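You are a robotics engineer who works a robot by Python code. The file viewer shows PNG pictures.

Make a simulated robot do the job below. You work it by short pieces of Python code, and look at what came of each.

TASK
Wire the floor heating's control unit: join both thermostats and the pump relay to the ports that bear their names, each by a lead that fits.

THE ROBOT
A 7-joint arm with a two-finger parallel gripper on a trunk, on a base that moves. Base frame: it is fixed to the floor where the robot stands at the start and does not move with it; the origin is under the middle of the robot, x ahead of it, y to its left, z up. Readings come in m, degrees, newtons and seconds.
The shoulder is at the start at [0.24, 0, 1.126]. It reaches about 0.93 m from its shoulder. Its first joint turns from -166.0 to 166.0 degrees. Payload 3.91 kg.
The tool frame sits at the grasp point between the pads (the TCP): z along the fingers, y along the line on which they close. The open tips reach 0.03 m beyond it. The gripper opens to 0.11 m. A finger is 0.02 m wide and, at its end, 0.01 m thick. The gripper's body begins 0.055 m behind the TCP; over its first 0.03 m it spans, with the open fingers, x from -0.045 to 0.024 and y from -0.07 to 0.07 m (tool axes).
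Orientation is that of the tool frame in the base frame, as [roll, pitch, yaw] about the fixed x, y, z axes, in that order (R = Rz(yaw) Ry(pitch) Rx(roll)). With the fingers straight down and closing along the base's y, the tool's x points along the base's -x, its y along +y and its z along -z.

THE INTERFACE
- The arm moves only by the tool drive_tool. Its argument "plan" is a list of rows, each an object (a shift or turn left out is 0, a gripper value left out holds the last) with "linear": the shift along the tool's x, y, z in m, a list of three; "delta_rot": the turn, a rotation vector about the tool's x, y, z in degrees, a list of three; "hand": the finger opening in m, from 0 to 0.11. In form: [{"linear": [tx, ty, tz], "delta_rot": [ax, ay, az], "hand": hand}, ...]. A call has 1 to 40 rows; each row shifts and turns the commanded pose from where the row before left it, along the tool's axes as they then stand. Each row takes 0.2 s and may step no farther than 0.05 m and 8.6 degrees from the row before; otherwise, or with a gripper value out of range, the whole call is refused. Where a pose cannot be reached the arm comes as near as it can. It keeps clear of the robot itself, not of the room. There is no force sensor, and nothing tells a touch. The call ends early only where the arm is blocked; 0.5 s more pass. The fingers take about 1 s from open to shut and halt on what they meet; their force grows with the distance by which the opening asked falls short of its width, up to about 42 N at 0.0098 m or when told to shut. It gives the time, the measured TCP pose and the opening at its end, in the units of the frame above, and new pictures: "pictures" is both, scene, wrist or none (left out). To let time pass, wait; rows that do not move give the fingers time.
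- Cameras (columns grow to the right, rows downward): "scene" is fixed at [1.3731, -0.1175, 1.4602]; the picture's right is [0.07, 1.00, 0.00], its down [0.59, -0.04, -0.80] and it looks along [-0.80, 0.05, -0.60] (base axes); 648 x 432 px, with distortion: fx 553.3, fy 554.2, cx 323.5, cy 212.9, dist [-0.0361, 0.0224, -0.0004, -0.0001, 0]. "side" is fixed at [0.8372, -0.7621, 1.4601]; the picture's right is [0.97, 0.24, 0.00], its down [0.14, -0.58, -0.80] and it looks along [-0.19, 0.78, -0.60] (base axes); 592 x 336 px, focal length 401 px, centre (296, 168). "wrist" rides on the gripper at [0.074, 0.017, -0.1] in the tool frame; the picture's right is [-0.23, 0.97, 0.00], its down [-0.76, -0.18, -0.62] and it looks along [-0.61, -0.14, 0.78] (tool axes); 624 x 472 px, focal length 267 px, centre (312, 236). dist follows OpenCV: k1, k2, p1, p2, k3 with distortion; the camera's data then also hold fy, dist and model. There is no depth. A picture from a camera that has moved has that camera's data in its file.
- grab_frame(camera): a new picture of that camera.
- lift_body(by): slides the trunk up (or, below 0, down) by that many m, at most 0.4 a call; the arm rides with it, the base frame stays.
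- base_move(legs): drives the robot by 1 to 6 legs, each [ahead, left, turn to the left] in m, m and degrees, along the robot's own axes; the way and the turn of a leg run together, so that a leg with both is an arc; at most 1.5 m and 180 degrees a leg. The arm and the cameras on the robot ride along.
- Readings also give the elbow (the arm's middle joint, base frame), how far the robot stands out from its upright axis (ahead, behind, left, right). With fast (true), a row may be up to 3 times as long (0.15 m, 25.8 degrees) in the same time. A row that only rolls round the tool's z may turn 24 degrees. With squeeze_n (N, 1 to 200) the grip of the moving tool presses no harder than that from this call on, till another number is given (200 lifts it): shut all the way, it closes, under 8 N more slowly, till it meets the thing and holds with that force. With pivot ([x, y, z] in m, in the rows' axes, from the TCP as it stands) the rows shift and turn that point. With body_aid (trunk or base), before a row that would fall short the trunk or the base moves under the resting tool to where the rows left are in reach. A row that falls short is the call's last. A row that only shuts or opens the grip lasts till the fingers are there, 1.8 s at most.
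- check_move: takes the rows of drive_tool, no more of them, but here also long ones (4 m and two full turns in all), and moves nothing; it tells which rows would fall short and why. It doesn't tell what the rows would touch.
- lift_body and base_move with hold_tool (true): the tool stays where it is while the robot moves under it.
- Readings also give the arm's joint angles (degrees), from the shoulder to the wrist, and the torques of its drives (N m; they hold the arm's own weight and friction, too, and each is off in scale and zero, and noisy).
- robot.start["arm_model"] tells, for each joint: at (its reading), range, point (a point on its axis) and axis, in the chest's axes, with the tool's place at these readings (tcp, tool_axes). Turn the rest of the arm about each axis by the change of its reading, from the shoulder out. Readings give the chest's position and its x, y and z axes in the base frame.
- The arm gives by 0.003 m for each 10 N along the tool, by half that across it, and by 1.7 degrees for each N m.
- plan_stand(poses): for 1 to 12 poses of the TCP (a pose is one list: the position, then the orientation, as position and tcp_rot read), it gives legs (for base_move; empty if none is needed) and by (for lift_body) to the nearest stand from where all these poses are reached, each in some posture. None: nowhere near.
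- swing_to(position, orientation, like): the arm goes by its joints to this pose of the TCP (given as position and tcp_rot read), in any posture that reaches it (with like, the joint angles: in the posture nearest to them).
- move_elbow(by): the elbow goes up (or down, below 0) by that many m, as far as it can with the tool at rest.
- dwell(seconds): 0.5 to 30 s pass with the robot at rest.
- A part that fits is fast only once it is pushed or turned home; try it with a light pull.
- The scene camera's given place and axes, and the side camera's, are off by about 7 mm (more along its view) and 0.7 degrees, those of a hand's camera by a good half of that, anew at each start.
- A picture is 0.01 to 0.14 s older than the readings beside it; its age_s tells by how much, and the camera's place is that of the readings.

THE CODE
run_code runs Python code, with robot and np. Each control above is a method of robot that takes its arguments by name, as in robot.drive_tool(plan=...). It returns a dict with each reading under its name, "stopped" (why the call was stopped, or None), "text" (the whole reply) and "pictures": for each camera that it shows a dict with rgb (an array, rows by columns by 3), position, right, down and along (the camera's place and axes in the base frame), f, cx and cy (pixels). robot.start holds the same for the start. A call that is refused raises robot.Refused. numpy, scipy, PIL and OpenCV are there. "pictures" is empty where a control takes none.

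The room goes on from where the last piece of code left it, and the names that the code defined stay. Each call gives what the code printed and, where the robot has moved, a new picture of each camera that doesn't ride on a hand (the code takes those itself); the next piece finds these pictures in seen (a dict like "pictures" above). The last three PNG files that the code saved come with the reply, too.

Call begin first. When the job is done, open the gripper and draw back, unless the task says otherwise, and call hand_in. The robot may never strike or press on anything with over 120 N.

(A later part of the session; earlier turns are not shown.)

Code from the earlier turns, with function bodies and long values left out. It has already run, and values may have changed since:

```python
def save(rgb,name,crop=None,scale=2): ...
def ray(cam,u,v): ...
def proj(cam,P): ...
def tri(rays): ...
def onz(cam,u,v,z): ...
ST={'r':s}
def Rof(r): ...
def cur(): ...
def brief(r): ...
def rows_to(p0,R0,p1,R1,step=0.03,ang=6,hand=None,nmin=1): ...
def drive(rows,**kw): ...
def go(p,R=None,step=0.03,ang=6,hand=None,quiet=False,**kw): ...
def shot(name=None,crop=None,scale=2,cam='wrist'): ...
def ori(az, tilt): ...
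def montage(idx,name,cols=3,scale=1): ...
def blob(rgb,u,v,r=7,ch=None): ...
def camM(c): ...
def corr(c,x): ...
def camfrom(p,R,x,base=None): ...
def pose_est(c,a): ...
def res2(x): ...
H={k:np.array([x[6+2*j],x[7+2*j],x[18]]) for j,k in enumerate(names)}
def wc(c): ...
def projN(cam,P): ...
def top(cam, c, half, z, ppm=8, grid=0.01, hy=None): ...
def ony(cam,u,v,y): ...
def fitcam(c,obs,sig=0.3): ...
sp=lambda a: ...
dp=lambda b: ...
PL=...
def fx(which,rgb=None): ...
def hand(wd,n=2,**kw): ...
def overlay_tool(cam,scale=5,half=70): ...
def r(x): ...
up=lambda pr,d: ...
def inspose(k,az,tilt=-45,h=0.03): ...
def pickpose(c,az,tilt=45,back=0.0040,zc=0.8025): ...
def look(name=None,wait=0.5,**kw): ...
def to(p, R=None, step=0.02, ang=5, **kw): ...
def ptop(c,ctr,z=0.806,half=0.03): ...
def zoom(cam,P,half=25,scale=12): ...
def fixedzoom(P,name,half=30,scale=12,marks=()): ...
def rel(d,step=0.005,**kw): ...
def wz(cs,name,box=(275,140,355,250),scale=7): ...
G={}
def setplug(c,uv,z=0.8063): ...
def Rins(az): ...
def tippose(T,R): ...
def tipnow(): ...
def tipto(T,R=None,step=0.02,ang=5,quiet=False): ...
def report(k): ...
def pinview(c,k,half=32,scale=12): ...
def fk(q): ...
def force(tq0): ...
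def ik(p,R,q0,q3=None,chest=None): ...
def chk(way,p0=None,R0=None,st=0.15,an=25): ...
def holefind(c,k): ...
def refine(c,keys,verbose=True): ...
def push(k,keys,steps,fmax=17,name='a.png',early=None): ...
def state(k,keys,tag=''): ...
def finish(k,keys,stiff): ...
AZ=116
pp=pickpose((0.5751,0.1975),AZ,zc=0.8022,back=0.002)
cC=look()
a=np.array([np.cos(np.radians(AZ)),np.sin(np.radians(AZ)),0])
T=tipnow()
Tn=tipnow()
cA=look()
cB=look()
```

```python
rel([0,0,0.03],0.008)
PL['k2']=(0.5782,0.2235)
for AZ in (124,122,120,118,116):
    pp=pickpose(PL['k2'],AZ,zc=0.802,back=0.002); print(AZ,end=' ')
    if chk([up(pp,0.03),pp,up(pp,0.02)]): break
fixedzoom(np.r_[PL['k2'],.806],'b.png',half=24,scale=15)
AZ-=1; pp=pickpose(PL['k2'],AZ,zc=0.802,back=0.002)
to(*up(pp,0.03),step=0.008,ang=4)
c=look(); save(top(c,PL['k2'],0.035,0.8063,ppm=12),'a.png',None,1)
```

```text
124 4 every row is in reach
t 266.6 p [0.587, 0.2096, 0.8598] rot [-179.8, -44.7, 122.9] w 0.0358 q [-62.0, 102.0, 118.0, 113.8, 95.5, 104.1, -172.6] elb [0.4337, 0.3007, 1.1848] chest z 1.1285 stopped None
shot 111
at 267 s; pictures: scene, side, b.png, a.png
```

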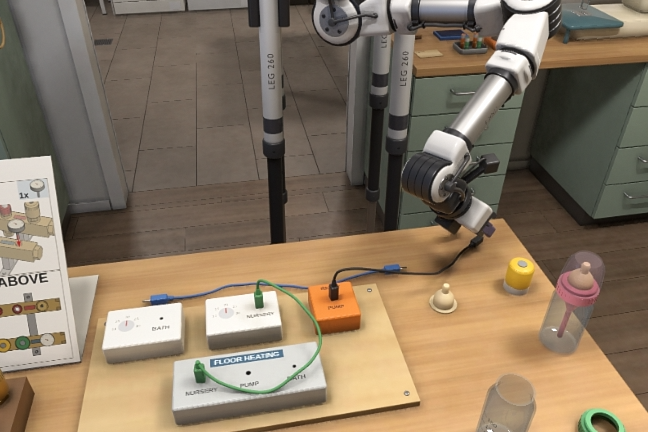

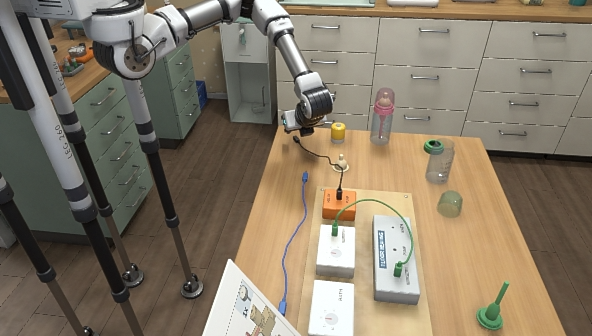

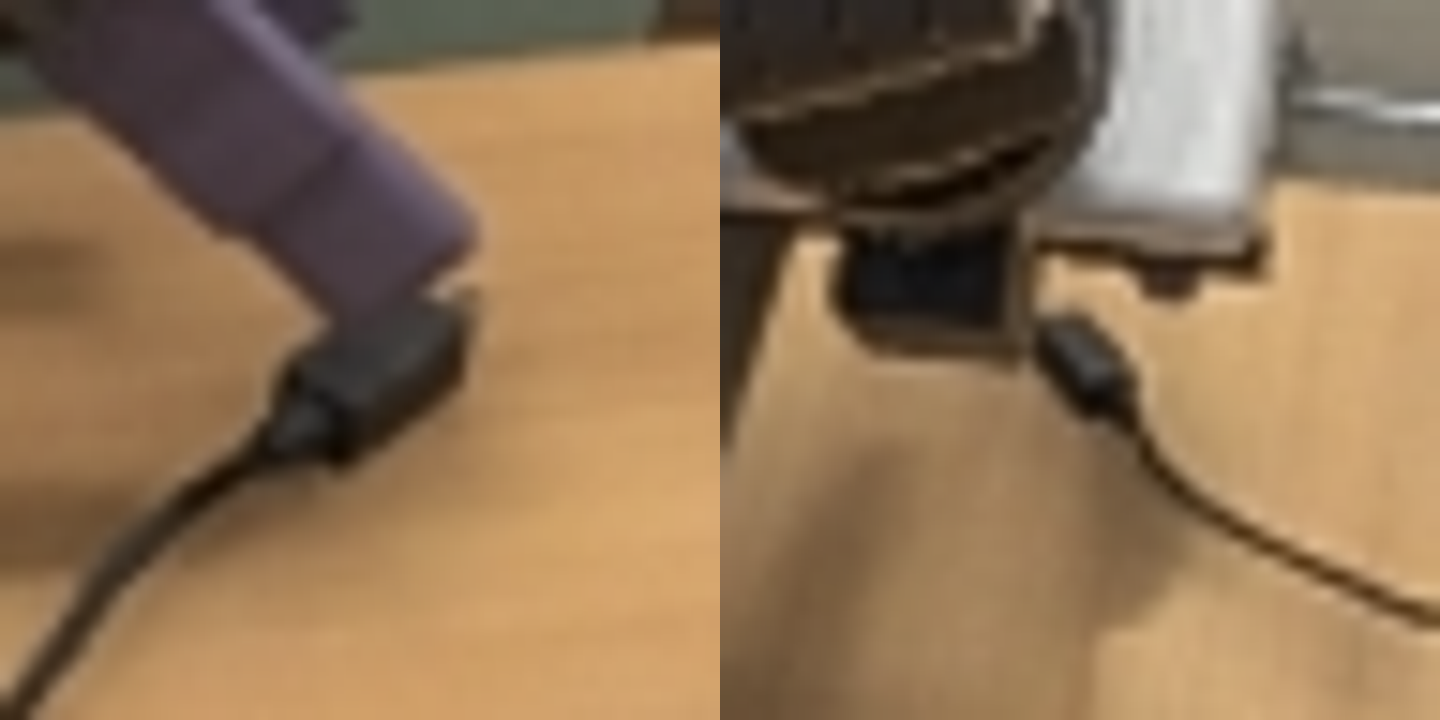

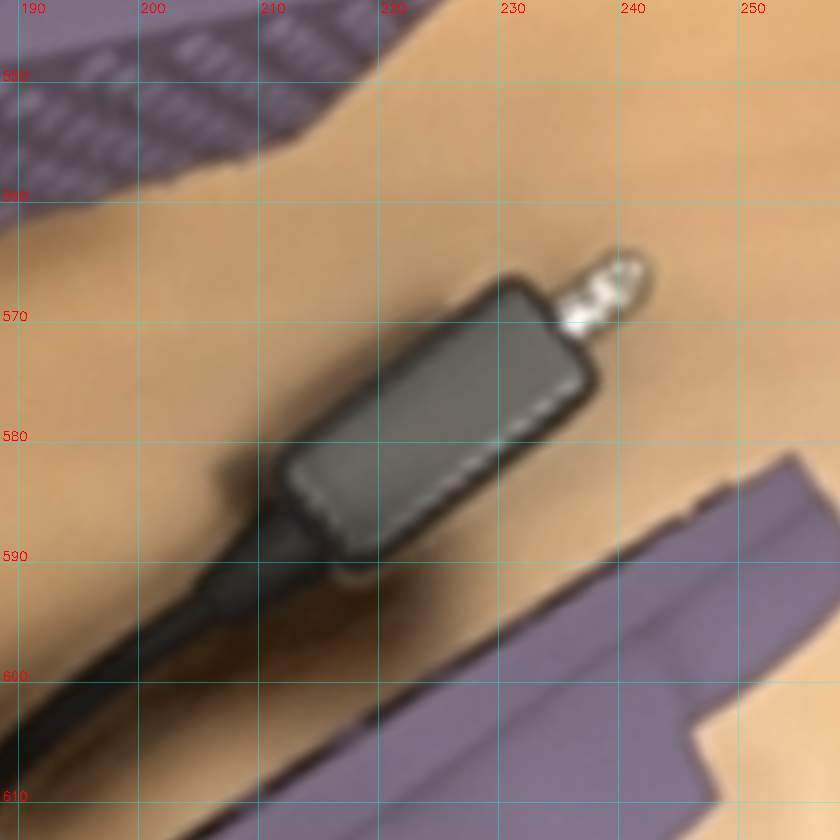

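```python
pp=pickpose((0.5788,0.2246),AZ,zc=0.802,back=0.0038)
to(*pp,step=0.008)
cA=look(); print(cA['p']-pp[0])
hand(0.0,4,squeeze_n=200); cB=look(); print(cB['p'])
wz([cA,cB],'a.png')
```

```text
t 268.4 p [0.5893, 0.2097, 0.8297] rot [179.8, -45.1, 123.2] w 0.0358 q [-62.7, 94.1, 117.3, 111.2, 102.3, 107.9, -172.6] elb [0.4325, 0.3067, 1.1438] chest z 1.1296 stopped None
shot 112
[ 0.0005  0.0004 -0.0004]
width 0.0115
shot 113
[0.5893 0.2096 0.8297]
at 271 s; pictures: scene, side, a.png
```

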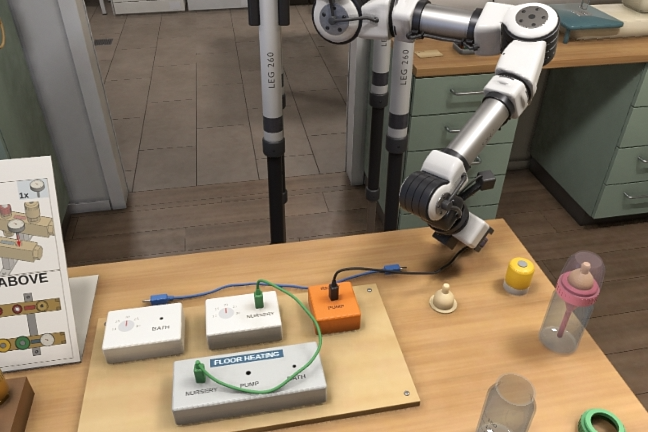

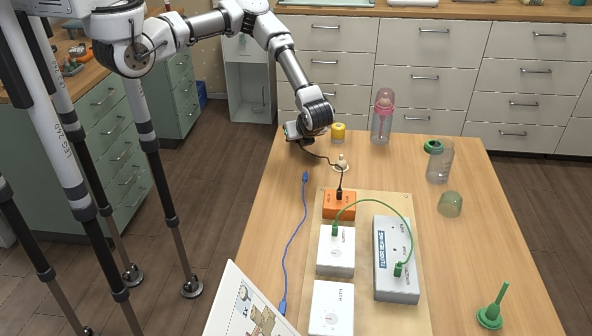

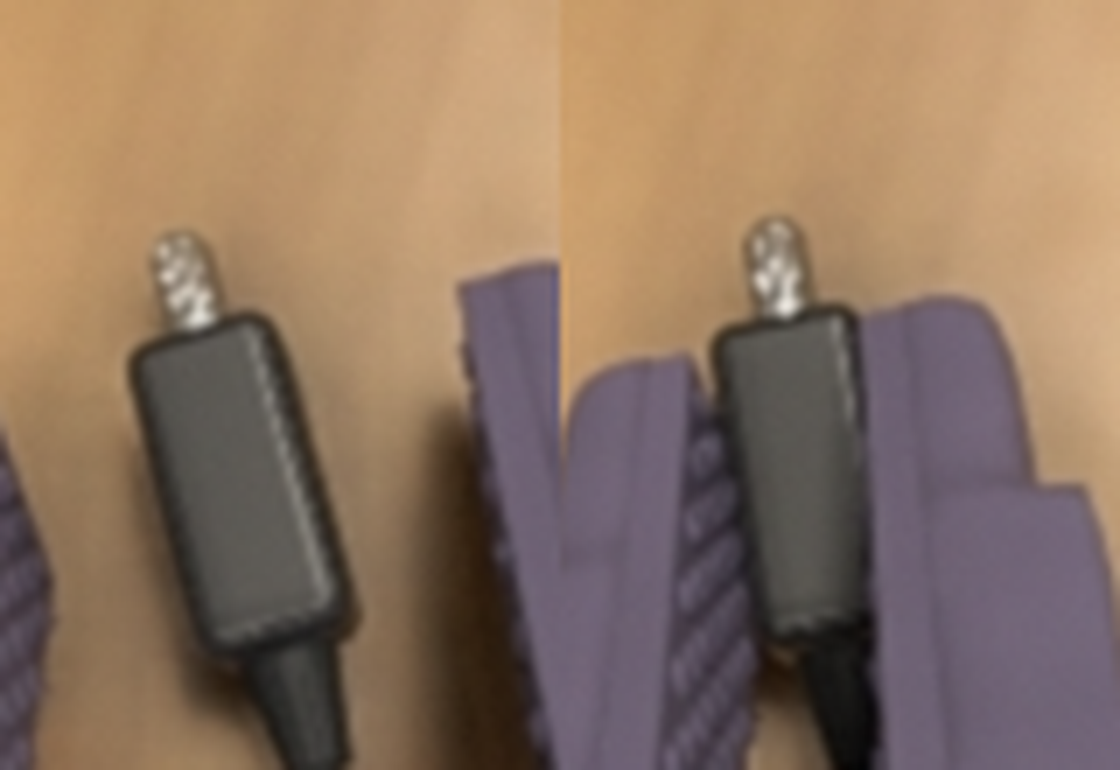

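```python
setplug(cB,(304.9,170.3))
way=[((0.575,0.235,0.825),ori(118,43)),((0.61,0.19,0.89),ori(105,32)),((0.68,0.13,0.97),ori(92,10)),((0.82,0.04,0.99),ori(85,-15)),((0.91,-0.09,0.97),ori(85,-35)),(H['cuP']+[0,0,0.06],Rins(90))]
if chk([tippose(*w_) for w_ in way]+[tippose(H['cuP']-[0,0,0.02],Rins(90))]):
    for w_ in way[:4]: tipto(*w_)
    a=np.asarray(fx('scene')['rgb'])[150:432,180:560]
    for w_ in way[4:]: tipto(*w_)
    c=look('a.png')
    save(np.hstack([a,np.asarray(fx('scene')['rgb'])[150:432,180:560]]),'b.png',None,2)
    save(fx('side')['rgb'],'c.png',(240,120,480,336),4)
```

```text
tip world [0.5677 0.2446 0.8063] tool [12.4062  0.8761 45.5925] axis [ 0.7055 -0.      0.7087]
9 every row is in reach
t 271.9 p [0.5939, 0.1981, 0.85] rot [-179.7, -42.9, 118.2] w 0.0115 q [-62.3, 99.2, 116.5, 115.1, 100.0, 104.5, -170.4] elb [0.4318, 0.3022, 1.1693] chest z 1.1277 stopped None
t 273.3 p [0.619, 0.1565, 0.9231] rot [-179.9, -32.2, 105.0] w 0.0115 q [-64.3, 107.5, 106.5, 121.7, 94.3, 97.4, -160.0] elb [0.4218, 0.298, 1.2332] chest z 1.1324 stopped None
t 275.3 p [0.6814, 0.1113, 1.0118] rot [-179.8, -9.8, 92.0] w 0.0115 q [-67.5, 106.5, 88.6, 112.8, 80.7, 92.3, -137.0] elb [0.4049, 0.3041, 1.2345] chest z 1.1324 stopped None
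t 277.7 p [0.8206, 0.0389, 1.0364] rot [-179.8, 14.9, 85.3] w 0.0115 q [-48.8, 97.8, 84.1, 78.7, 70.0, 90.7, -117.1] elb [0.4993, 0.2435, 1.1828] chest z 1.1325 stopped None
t 280.0 p [0.9124, -0.0726, 1.0149] rot [-179.7, 34.9, 85.5] w 0.0115 q [-27.3, 89.9, 79.5, 48.1, 63.6, 87.9, -107.4] elb [0.5753, 0.1351, 1.1386] chest z 1.1313 stopped None
t 281.6 p [0.8866, -0.1638, 0.9487] rot [-179.8, 44.7, 90.3] w 0.0115 q [-29.9, 80.1, 80.3, 64.0, 64.3, 71.0, -117.6] elb [0.5672, 0.1472, 1.0728] chest z 1.1313 stopped None
shot 114
at 282 s; pictures: scene, side, a.png, b.png, c.png
```

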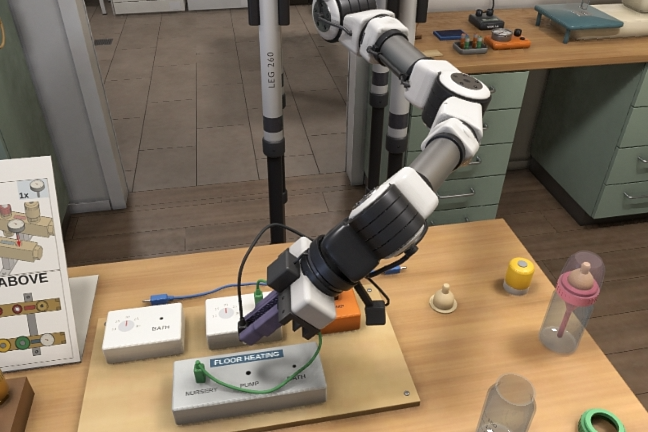

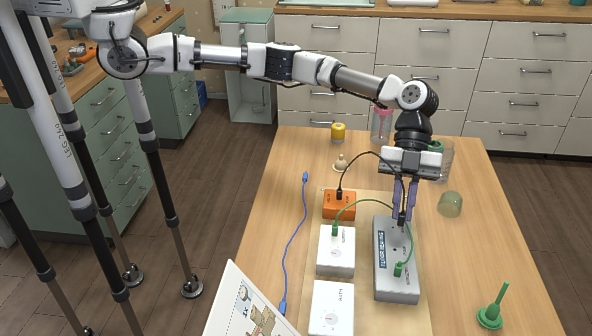

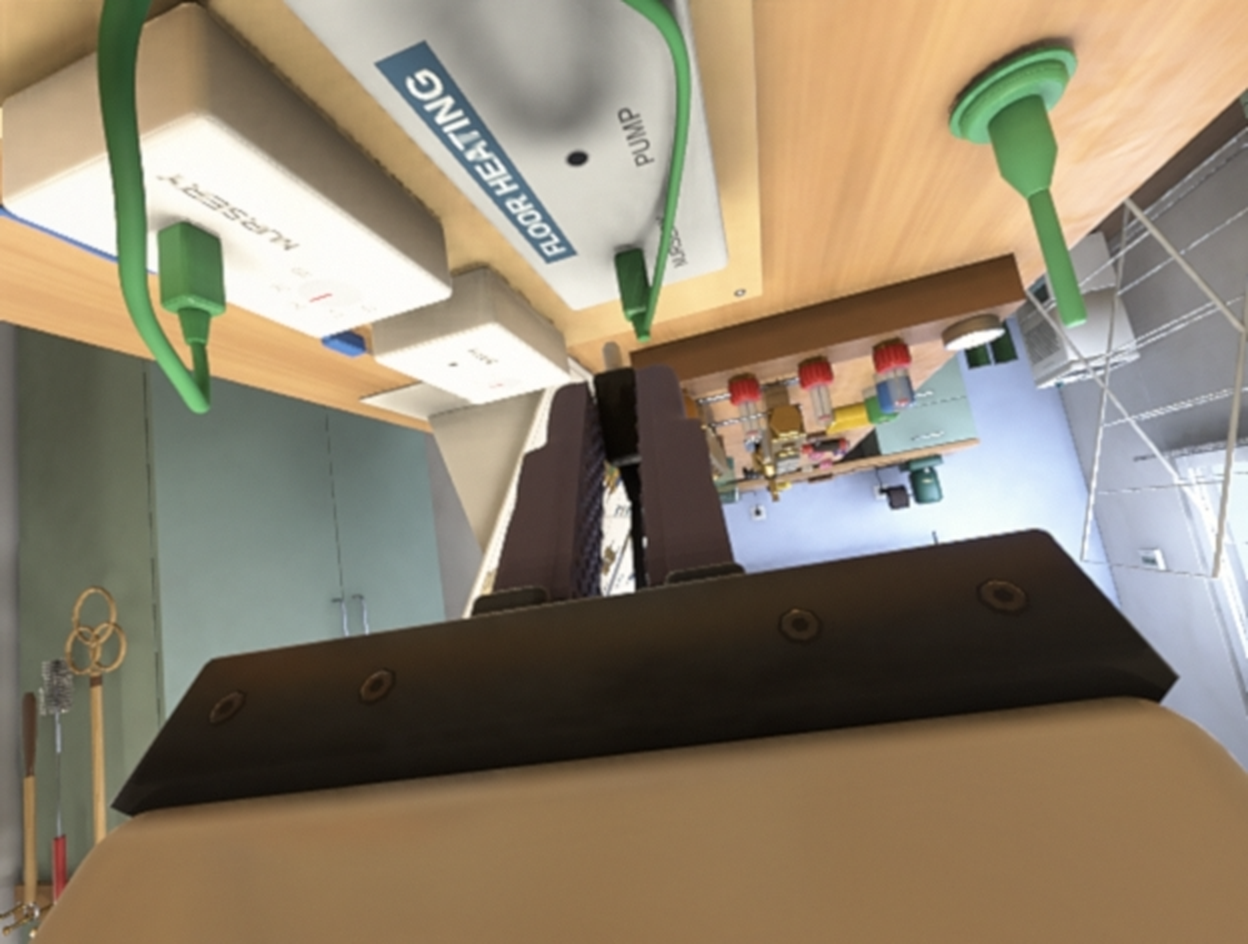

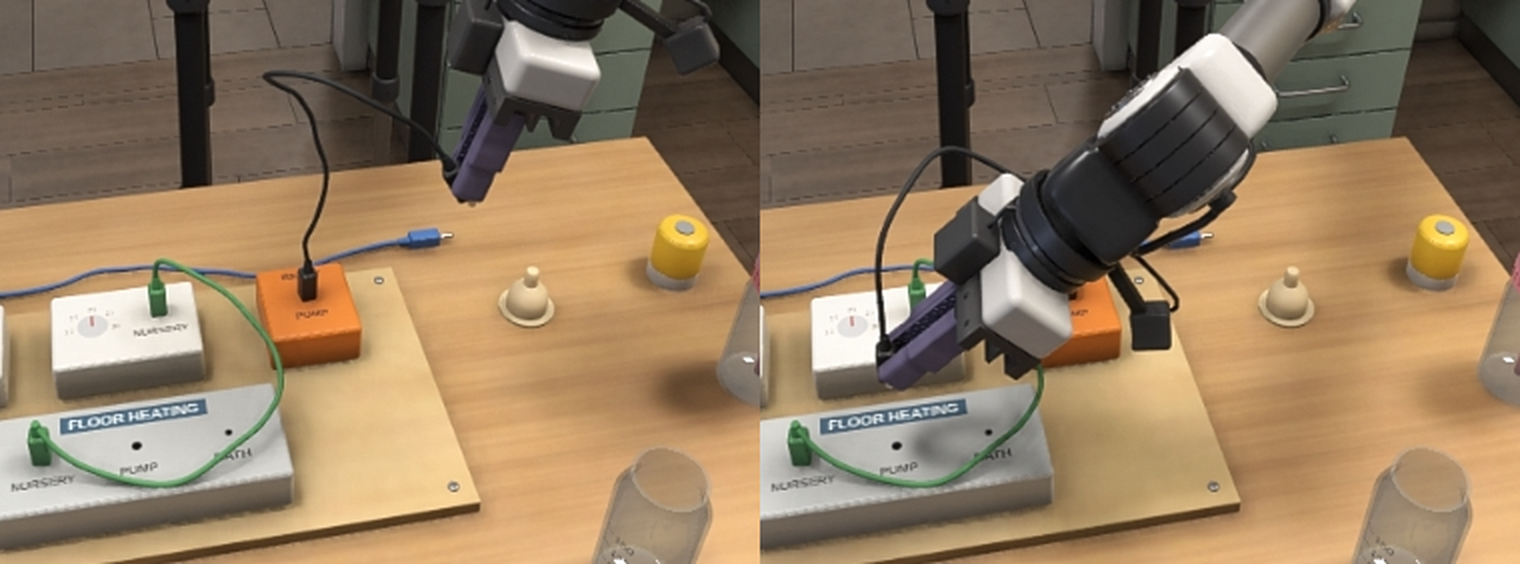

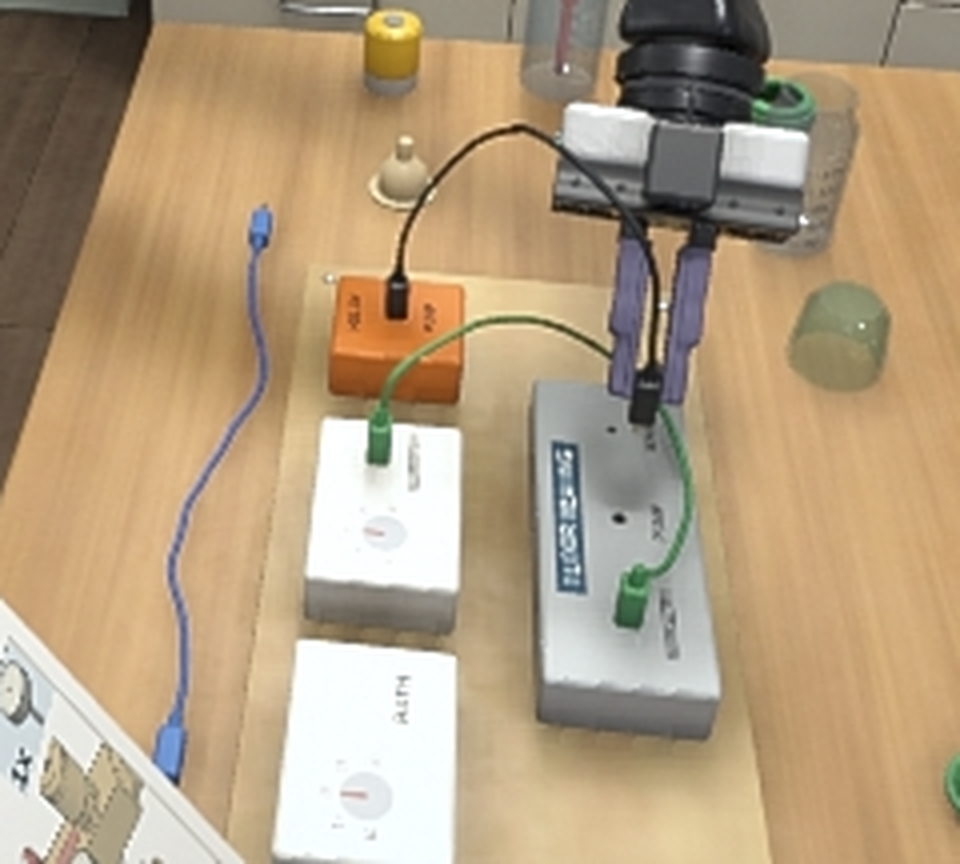

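```python
c=refine(c,['cuP','bath']); report('cuP')
tipto(H['cuP']+[0,0,0.02],Rins(90),step=0.01)
c=refine(look(),['cuP','bath']); report('cuP')
tipto(H['cuP']+[0,-0.0003,0.005],Rins(90),step=0.005)
c=refine(look(),['cuP','bath']); report('cuP')
save(pinview(c,'cuP'),'a.png',None,1)
fixedzoom(H['cuP']+[0,0,0.01],'b.png',half=24,scale=15,marks=[tipnow()])
```

```text
refine ['cuP', 'bath'] dp [-0.3   0.42 -0.25] res [-0.05 -0.07  0.01  0.09]
tip-hole mm [ 0.75  0.22 59.42] axis [-0.003   0.0042 -1.    ] w 0.0115 tq [-0.15, 21.53, -8.93, 1.8, -0.65, -0.51, 0.08]
t 283.5 p [0.8854, -0.162, 0.9086] rot [179.6, 45.4, 89.8] w 0.0115 q [-30.2, 76.8, 81.6, 63.4, 65.4, 68.7, -114.6] elb [0.5621, 0.1497, 1.0531] chest z 1.1313 stopped None
shot 115
refine ['cuP'] dp [-0.22 -0.12  0.28] res [-0.02  0.03]
tip-hole mm [ 0.45  0.71 20.  ] axis [ 0.0046 -0.0088 -1.    ] w 0.0115 tq [0.01, 21.16, -8.82, 2.25, -0.69, -0.42, 0.07]
t 285.2 p [0.8853, -0.1634, 0.8936] rot [-179.6, 44.9, 90.3] w 0.0115 q [-29.6, 76.0, 82.4, 62.4, 65.8, 68.4, -114.0] elb [0.5623, 0.1432, 1.0482] chest z 1.1313 stopped None
shot 116
refine ['cuP'] dp [-0.38 -0.09  0.32] res [-0.03  0.04]
tip-hole mm [0.07 0.06 5.04] axis [-0.0042  0.0005 -1.    ] w 0.0115 tq [-0.16, 21.02, -8.65, 2.54, -0.63, -0.47, 0.1]
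at 286 s; pictures: scene, side, a.png, b.png
```

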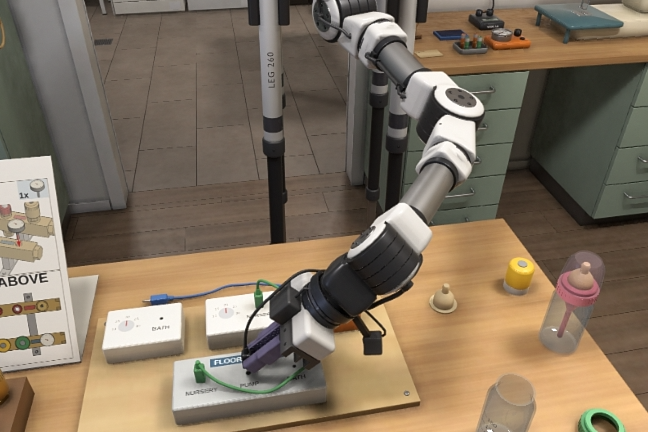

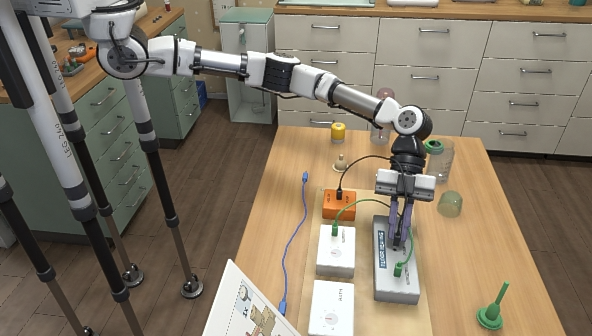

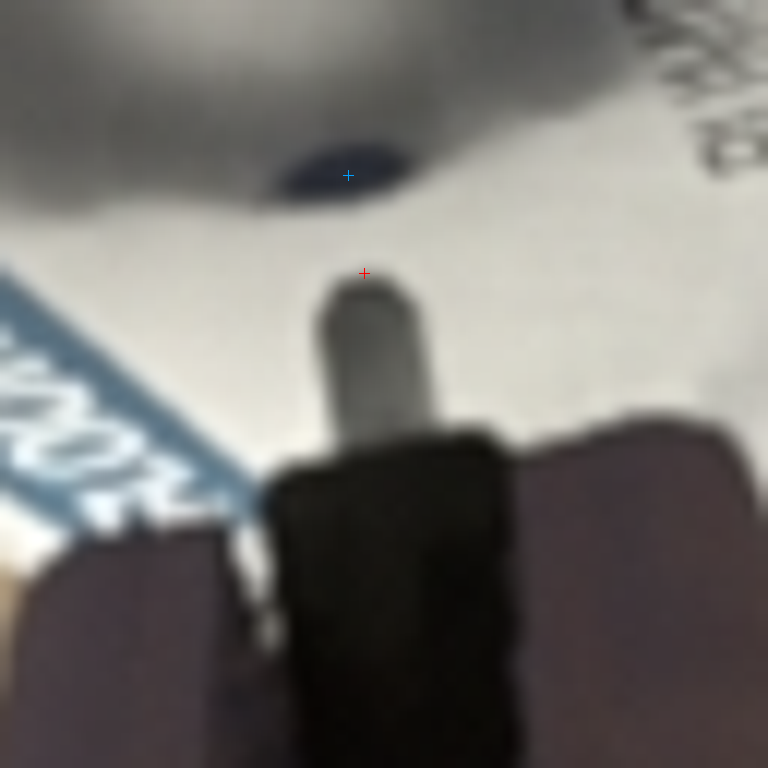

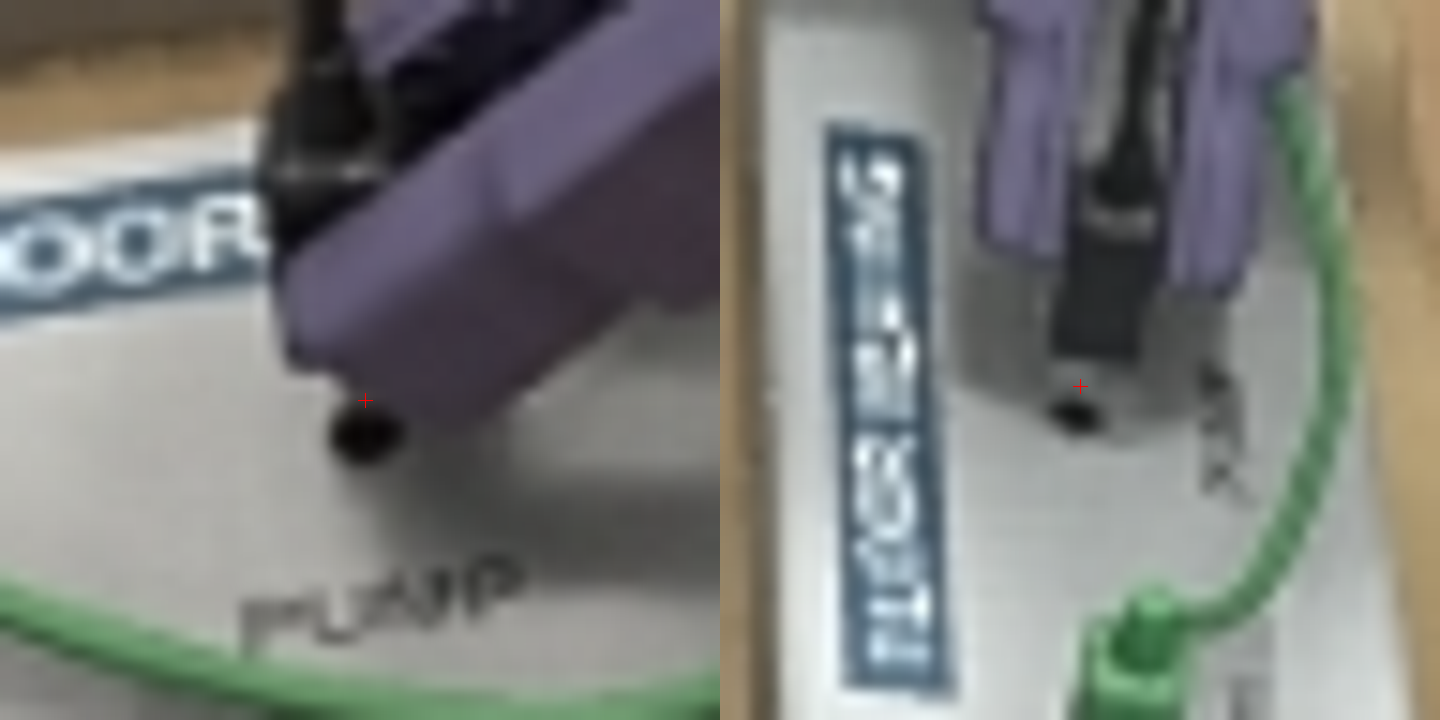

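```python
tipto(H['cuP']+[0,-0.0002,0.0015],None,step=0.002,quiet=True)
c=refine(look(),['cuP']); report('cuP'); G['tq0']=np.array(ST['r']['joint torques'])
d=H['cuP']+[0,-0.0002,0]-tipnow(); d[2]=-0.001
rel(d*[0.6,0.6,1],0.001)
c=push('cuP',[],[0.002,0.002,0.003,0.003,0.003,0.002,0.002,0.002,0.002,0.002])
```

```text
shot 117
refine ['cuP'] dp [-0.16  0.24 -0.55] res [-0.03 -0.05]
tip-hole mm [0.04 0.82 1.79] axis [-0.0044  0.     -1.    ] w 0.0115 tq [-0.09, 21.44, -8.83, 2.16, -0.63, -0.41, 0.07]
shot 118
no holes
  cmd 2.0 tip-hole [ 0.16 -0.22 -0.1 ] F [2.8 1.5 2.2] ax [-0.001  0.001] w 0.0115
shot 119
no holes
  cmd 2.0 tip-hole [ 1.24 -0.9  -2.61] F [2.5 2.4 3.7] ax [0.002 0.   ] w 0.0115
shot 120
no holes
  cmd 3.0 tip-hole [ 0.49 -0.16 -2.61] F [3.3 2.4 6.3] ax [ 0.002 -0.001] w 0.0115
shot 121
no holes
  cmd 3.0 tip-hole [ 1.17 -0.44 -5.03] F [0.6 2.2 9.3] ax [-0.001 -0.005] w 0.0115
shot 122
no holes
  cmd 3.0 tip-hole [-0.09 -0.24 -6.18] F [ 0.5  1.8 12.5] ax [-0.001 -0.009] w 0.0115
shot 123
no holes
  cmd 2.0 tip-hole [ 0.64  0.19 -9.46] F [1.2 0.3 9.7] ax [-0.001 -0.007] w 0.0115
shot 124
no holes
  cmd 2.0 tip-hole [  0.59  -0.18 -10.34] F [ 3.5  1.3 11.3] ax [ 0.001 -0.007] w 0.0115
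shot 125
no holes
  cmd 2.0 tip-hole [  0.87  -0.27 -10.06] F [ 3.3  0.8 14.6] ax [ 0.003 -0.01 ] w 0.0115
shot 126
no holes
  cmd 2.0 tip-hole [  1.04  -0.34 -10.13] F [ 3.4  1.5 20. ] ax [ 0.003 -0.014] w 0.0115
at 299 s; pictures: scene, side, a.png
```

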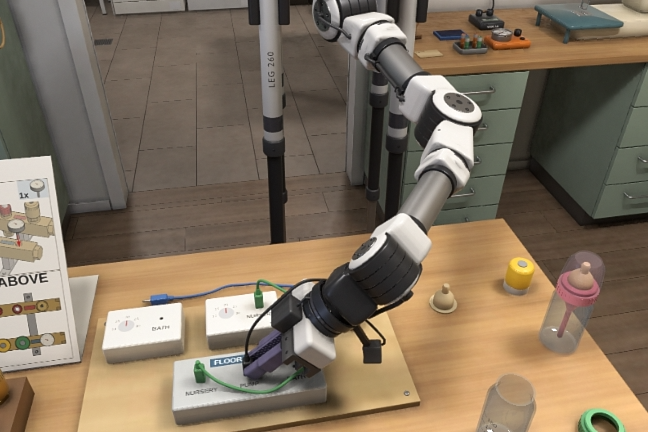

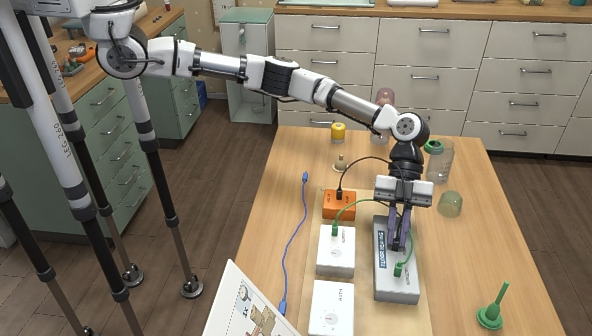

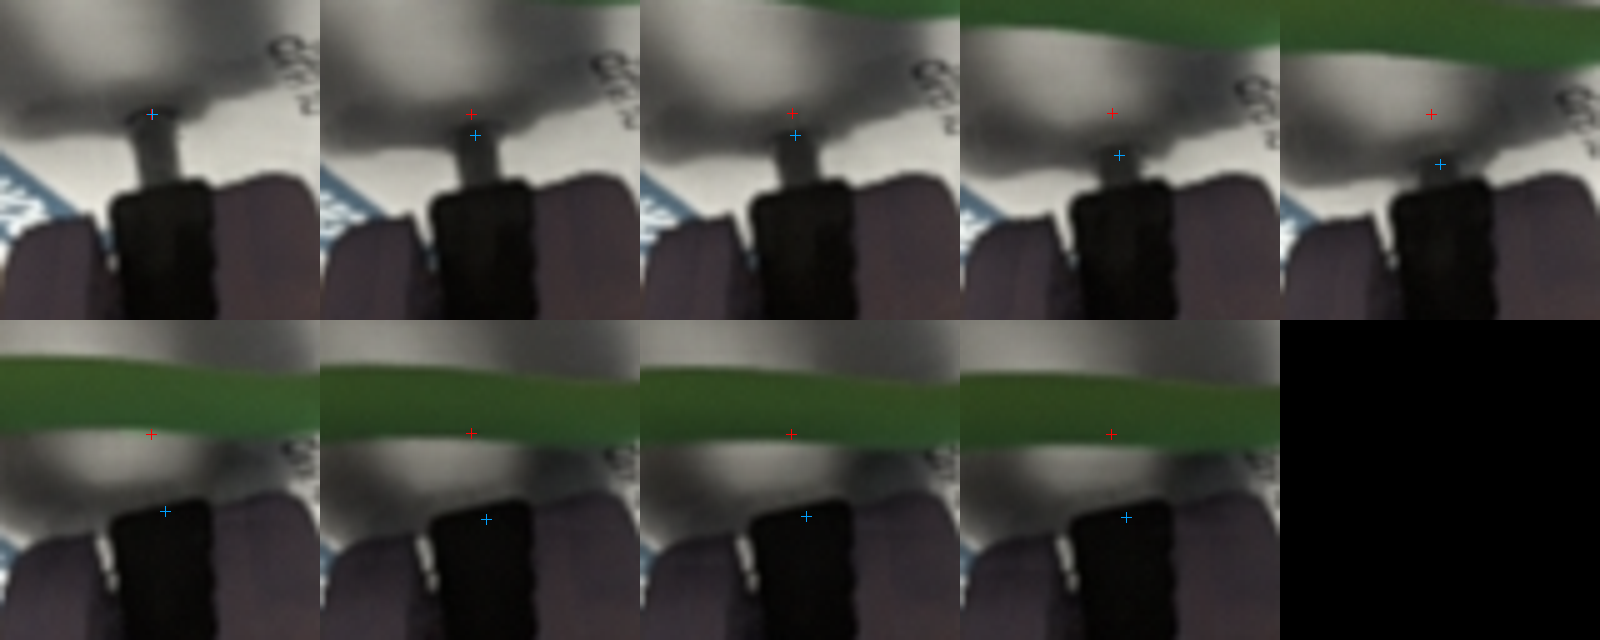

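```python
rel([0,0,0.008],0.0015); c,F=state('cuP',[],'unload')
for i in range(5):
    if F[2]<-2: break
    rel([0,0,0.0012],0.001); c,F=state('cuP',[],'pull')
rel([0,0,-(1-F[2])/2.5/1000],0.001); c,F=state('cuP',[],'neutral')
hand(0.026)
p,R=ST['est']; rel(-R[:,2]*0.035,0.008)
c=look('a.png')
rel([0.02,0.06,0.025],0.012)
save(fx('scene')['rgb'],'b.png',(150,200,510,432),3); save(fx('side')['rgb'],'c.png',(260,110,480,336),4)
```

```text
shot 127
no holes
   unload tip-hole [  0.83  -0.42 -10.16] F [0.6 2.5 6.5]
shot 128
no holes
   pull tip-hole [  0.84  -0.39 -10.12] F [0.9 2.  4.4]
shot 129
no holes
   pull tip-hole [  1.08  -0.04 -10.41] F [0.7 2.3 1. ]
shot 130
no holes
   pull tip-hole [  1.07  -0.08 -10.42] F [0.6 2.8 1. ]
shot 131
no holes
   pull tip-hole [ 1.11 -0.61 -9.97] F [ 0.4  3.  -2.7]
shot 132
no holes
   neutral tip-hole [  1.36  -0.47 -10.05] F [0.1 3.  1.3]
width 0.0259
shot 133
at 312 s; pictures: scene, side, a.png, b.png, c.png
```

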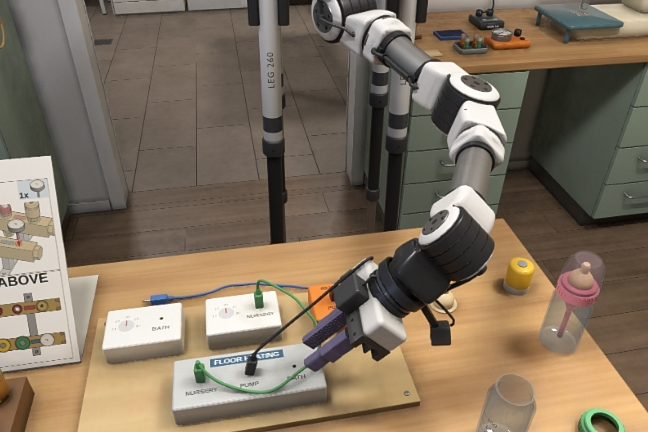

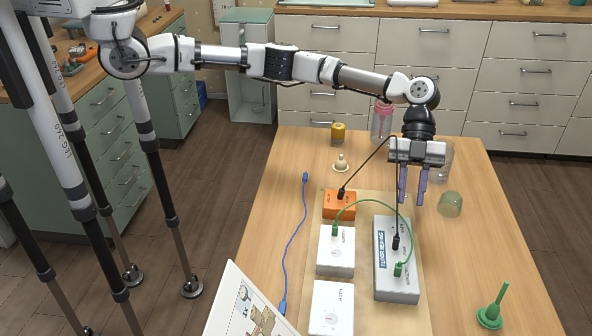

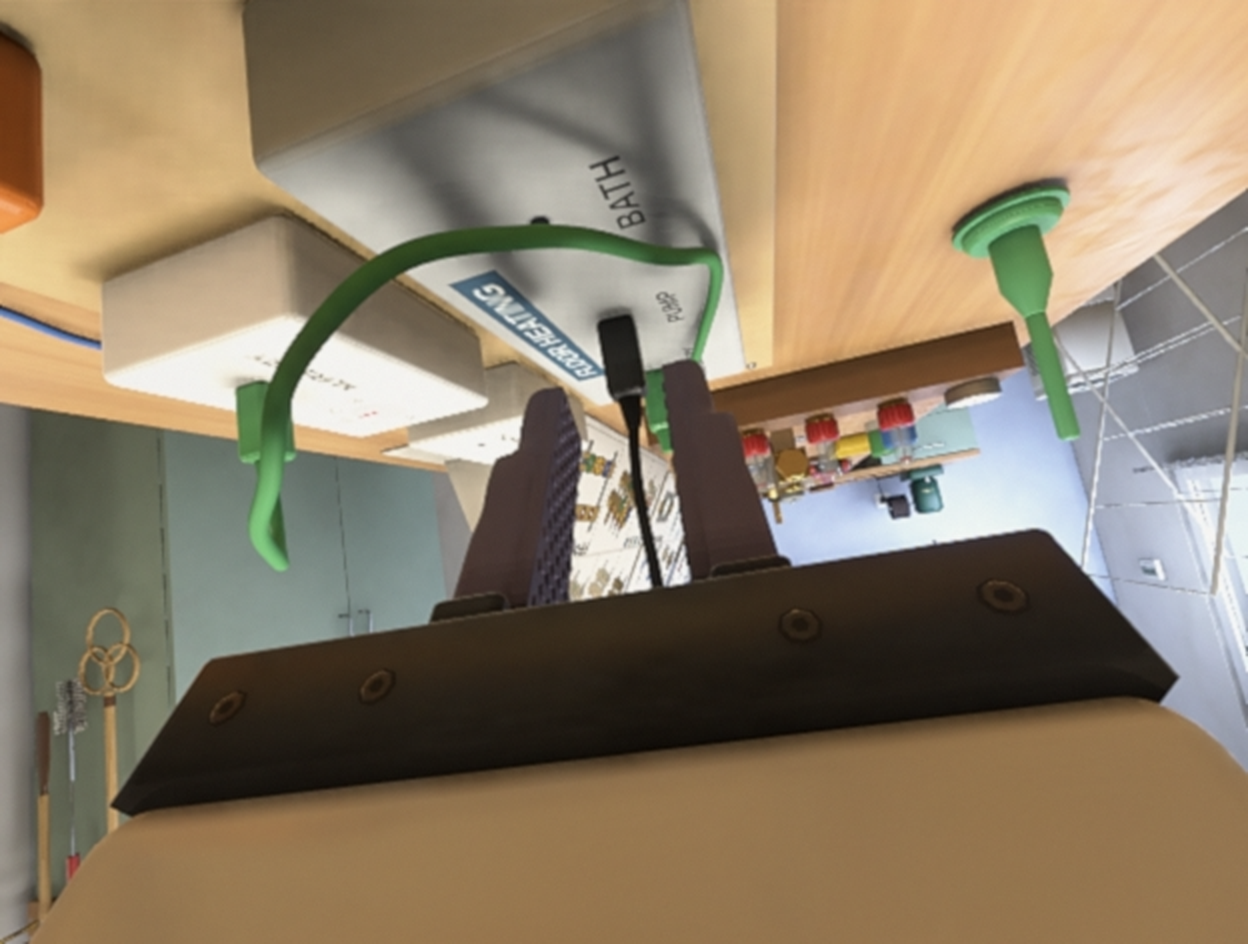

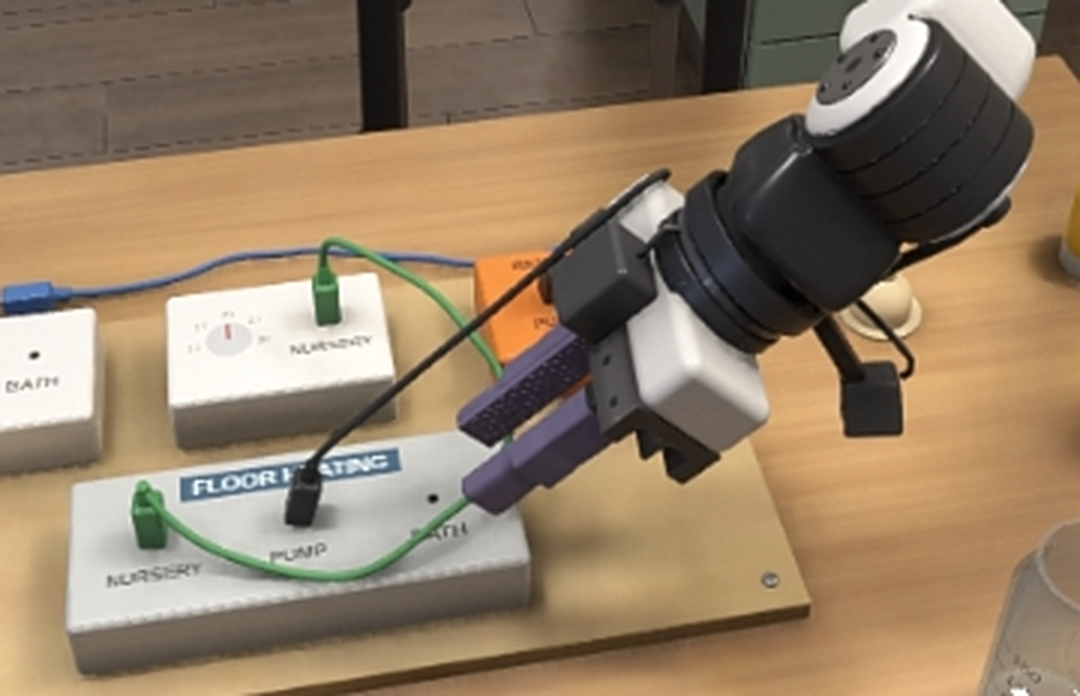

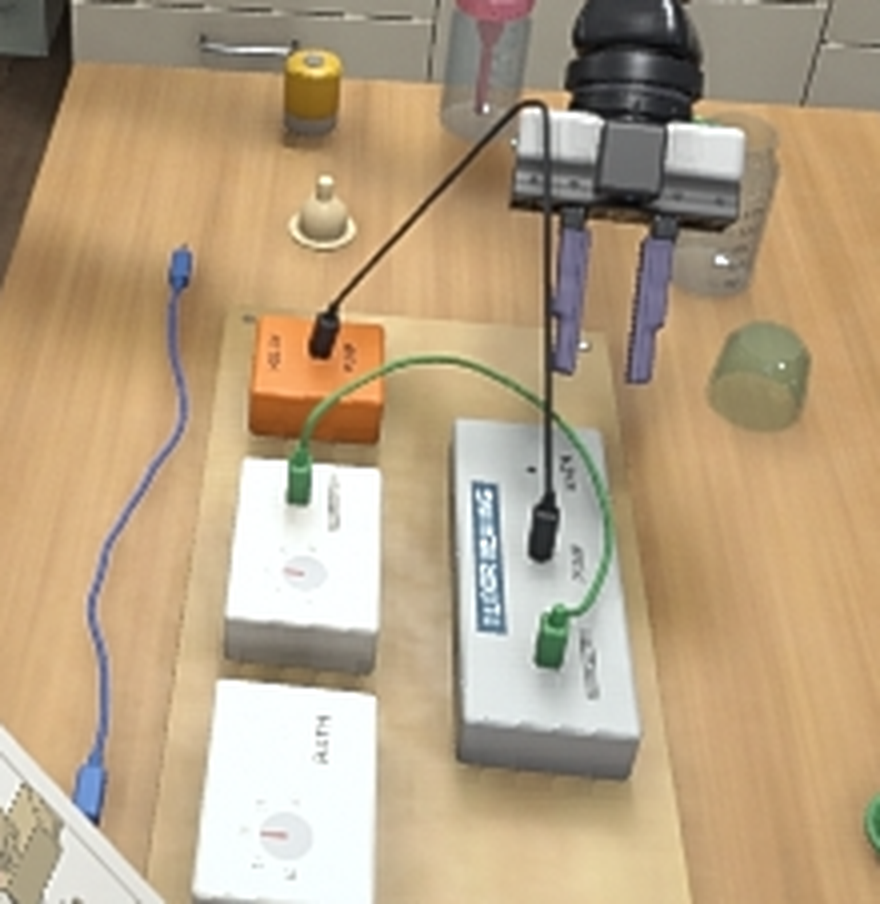

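```python
print(ST['r']['joint torques'],force(G['tq0']))
rel([-0.012,-0.05,-0.02],0.008)
c=look('a.png'); print(c['p'],ST['r']['joint torques'])
save(fx('scene')['rgb'],'b.png',(150,200,510,432),3); save(fx('side')['rgb'],'c.png',(260,110,480,336),4)
```

```text
[-5.66, 28.52, -12.96, 0.13, -1.24, -0.29, -0.11] [  0.727   -8.812  -11.5508]
shot 134
[ 0.8927 -0.1305  0.9099] [0.03, 21.51, -8.67, 2.17, -0.63, -0.41, 0.07]
at 314 s; pictures: scene, side, a.png, b.png, c.png
```

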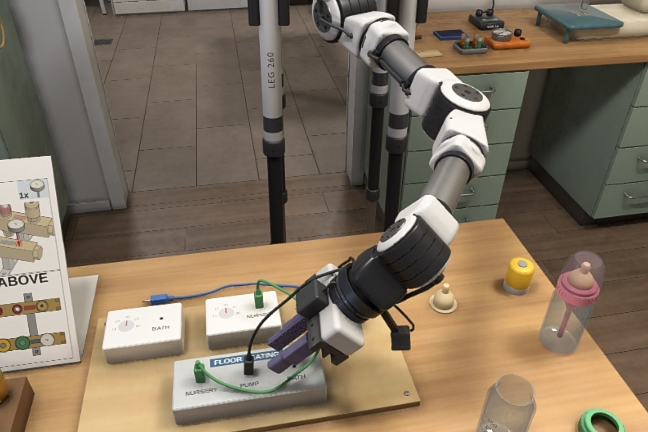

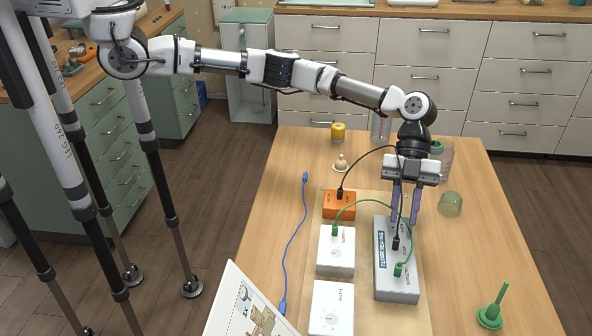

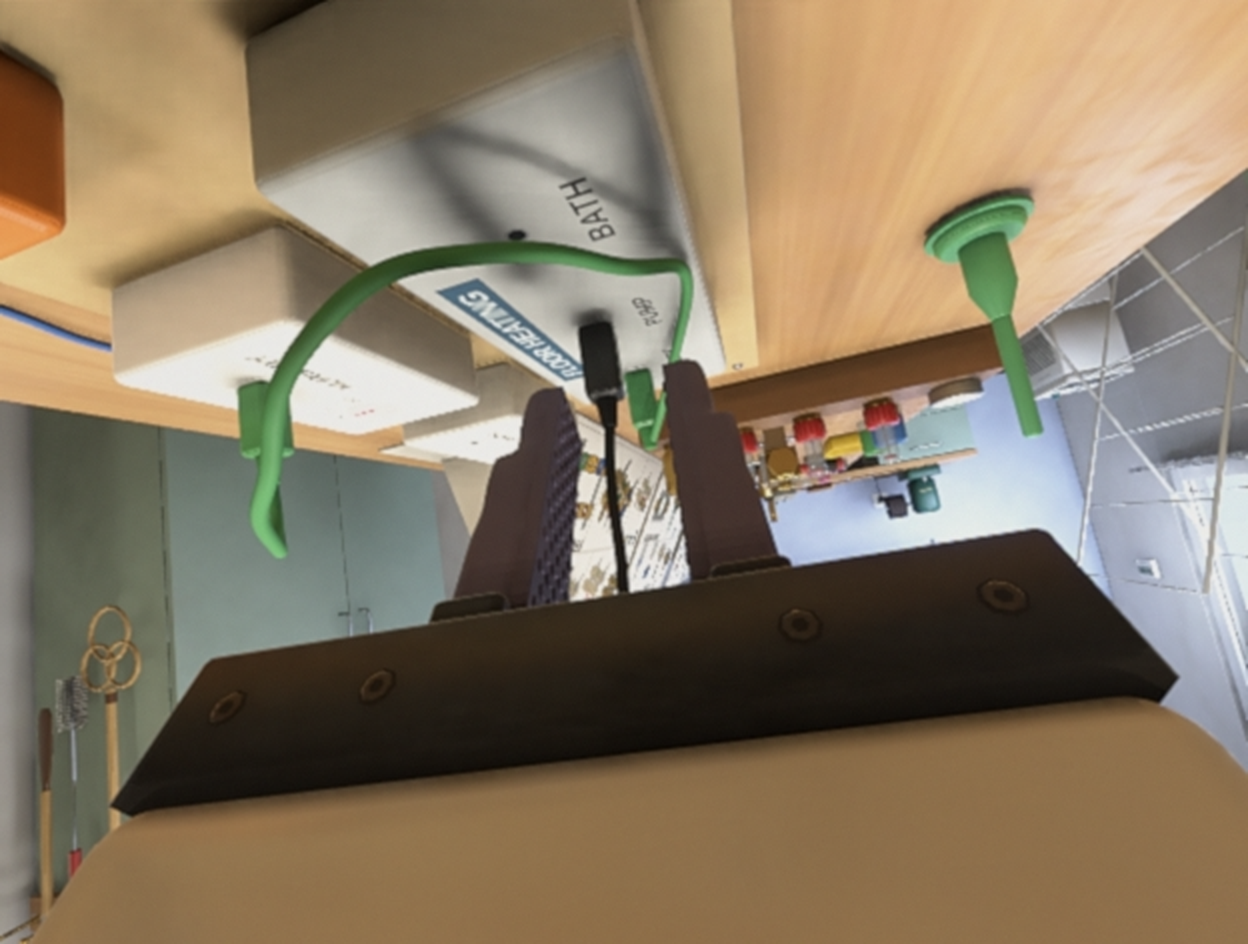

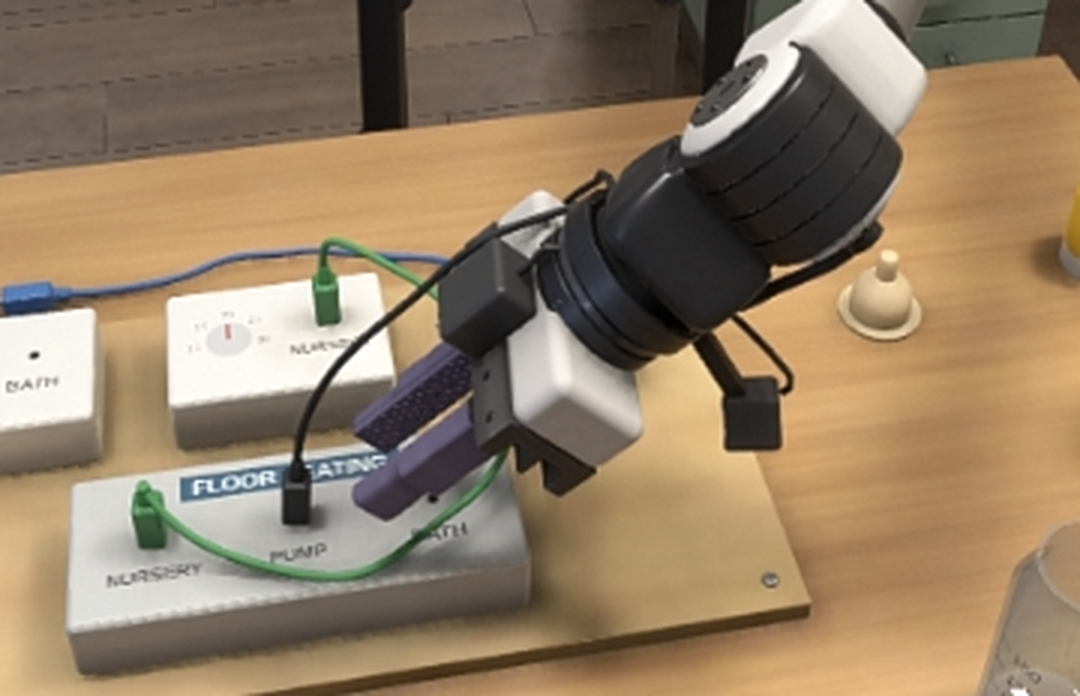

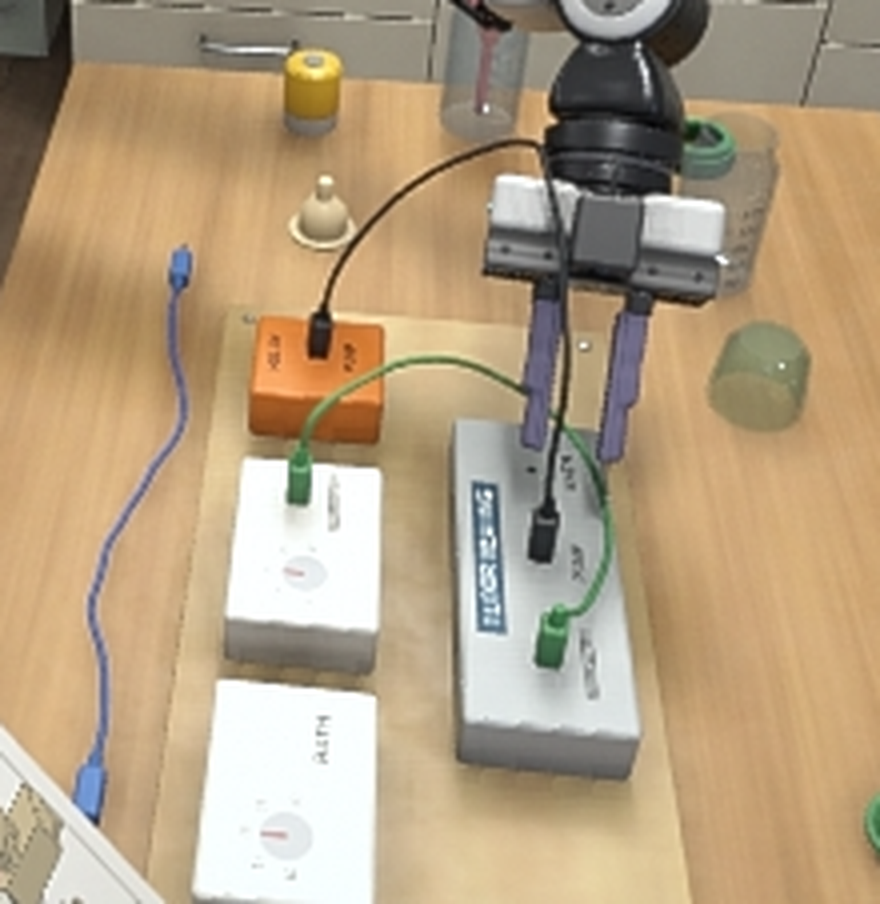

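```python
p,R=ST['est']
chk([(p+[0.06,-0.015,0],R)])
ims=[]
for i in range(4):
    tq=np.array(ST['r']['joint torques'])
    rel([0.014,-0.004,0],0.005); F=force(tq); print(ST['r']['position'],ST['r']['joint angles'],F.round(1),ST['r']['stopped'])
    ims.append(np.asarray(fx('side')['rgb'])[110:300,310:470])
    if np.linalg.norm(F)>4: break
save(np.hstack(ims),'a.png',None,2.5); save(fx('scene')['rgb'],'b.png',(150,200,510,432),3)
```

```text
1 every row is in reach
[0.9069, -0.1351, 0.9086] [-27.9, 77.5, 79.8, 54.8, 64.5, 73.1, -109.6] [ 0.8 -0.9 -0.7] None
[0.9205, -0.1375, 0.9107] [-24.5, 78.3, 79.1, 48.7, 63.7, 74.4, -107.2] [-0.3 -0.1  0.6] None
[0.9338, -0.1416, 0.9102] [-20.3, 79.1, 78.2, 41.0, 62.9, 76.0, -103.9] [ 1.2 -1.1 -0.8] None
[0.9501, -0.1466, 0.9086] [-14.4, 80.4, 77.2, 29.8, 61.8, 78.4, -99.1] [-0.1  0.1 -0.9] None
at 318 s; pictures: scene, side, a.png, b.png
```

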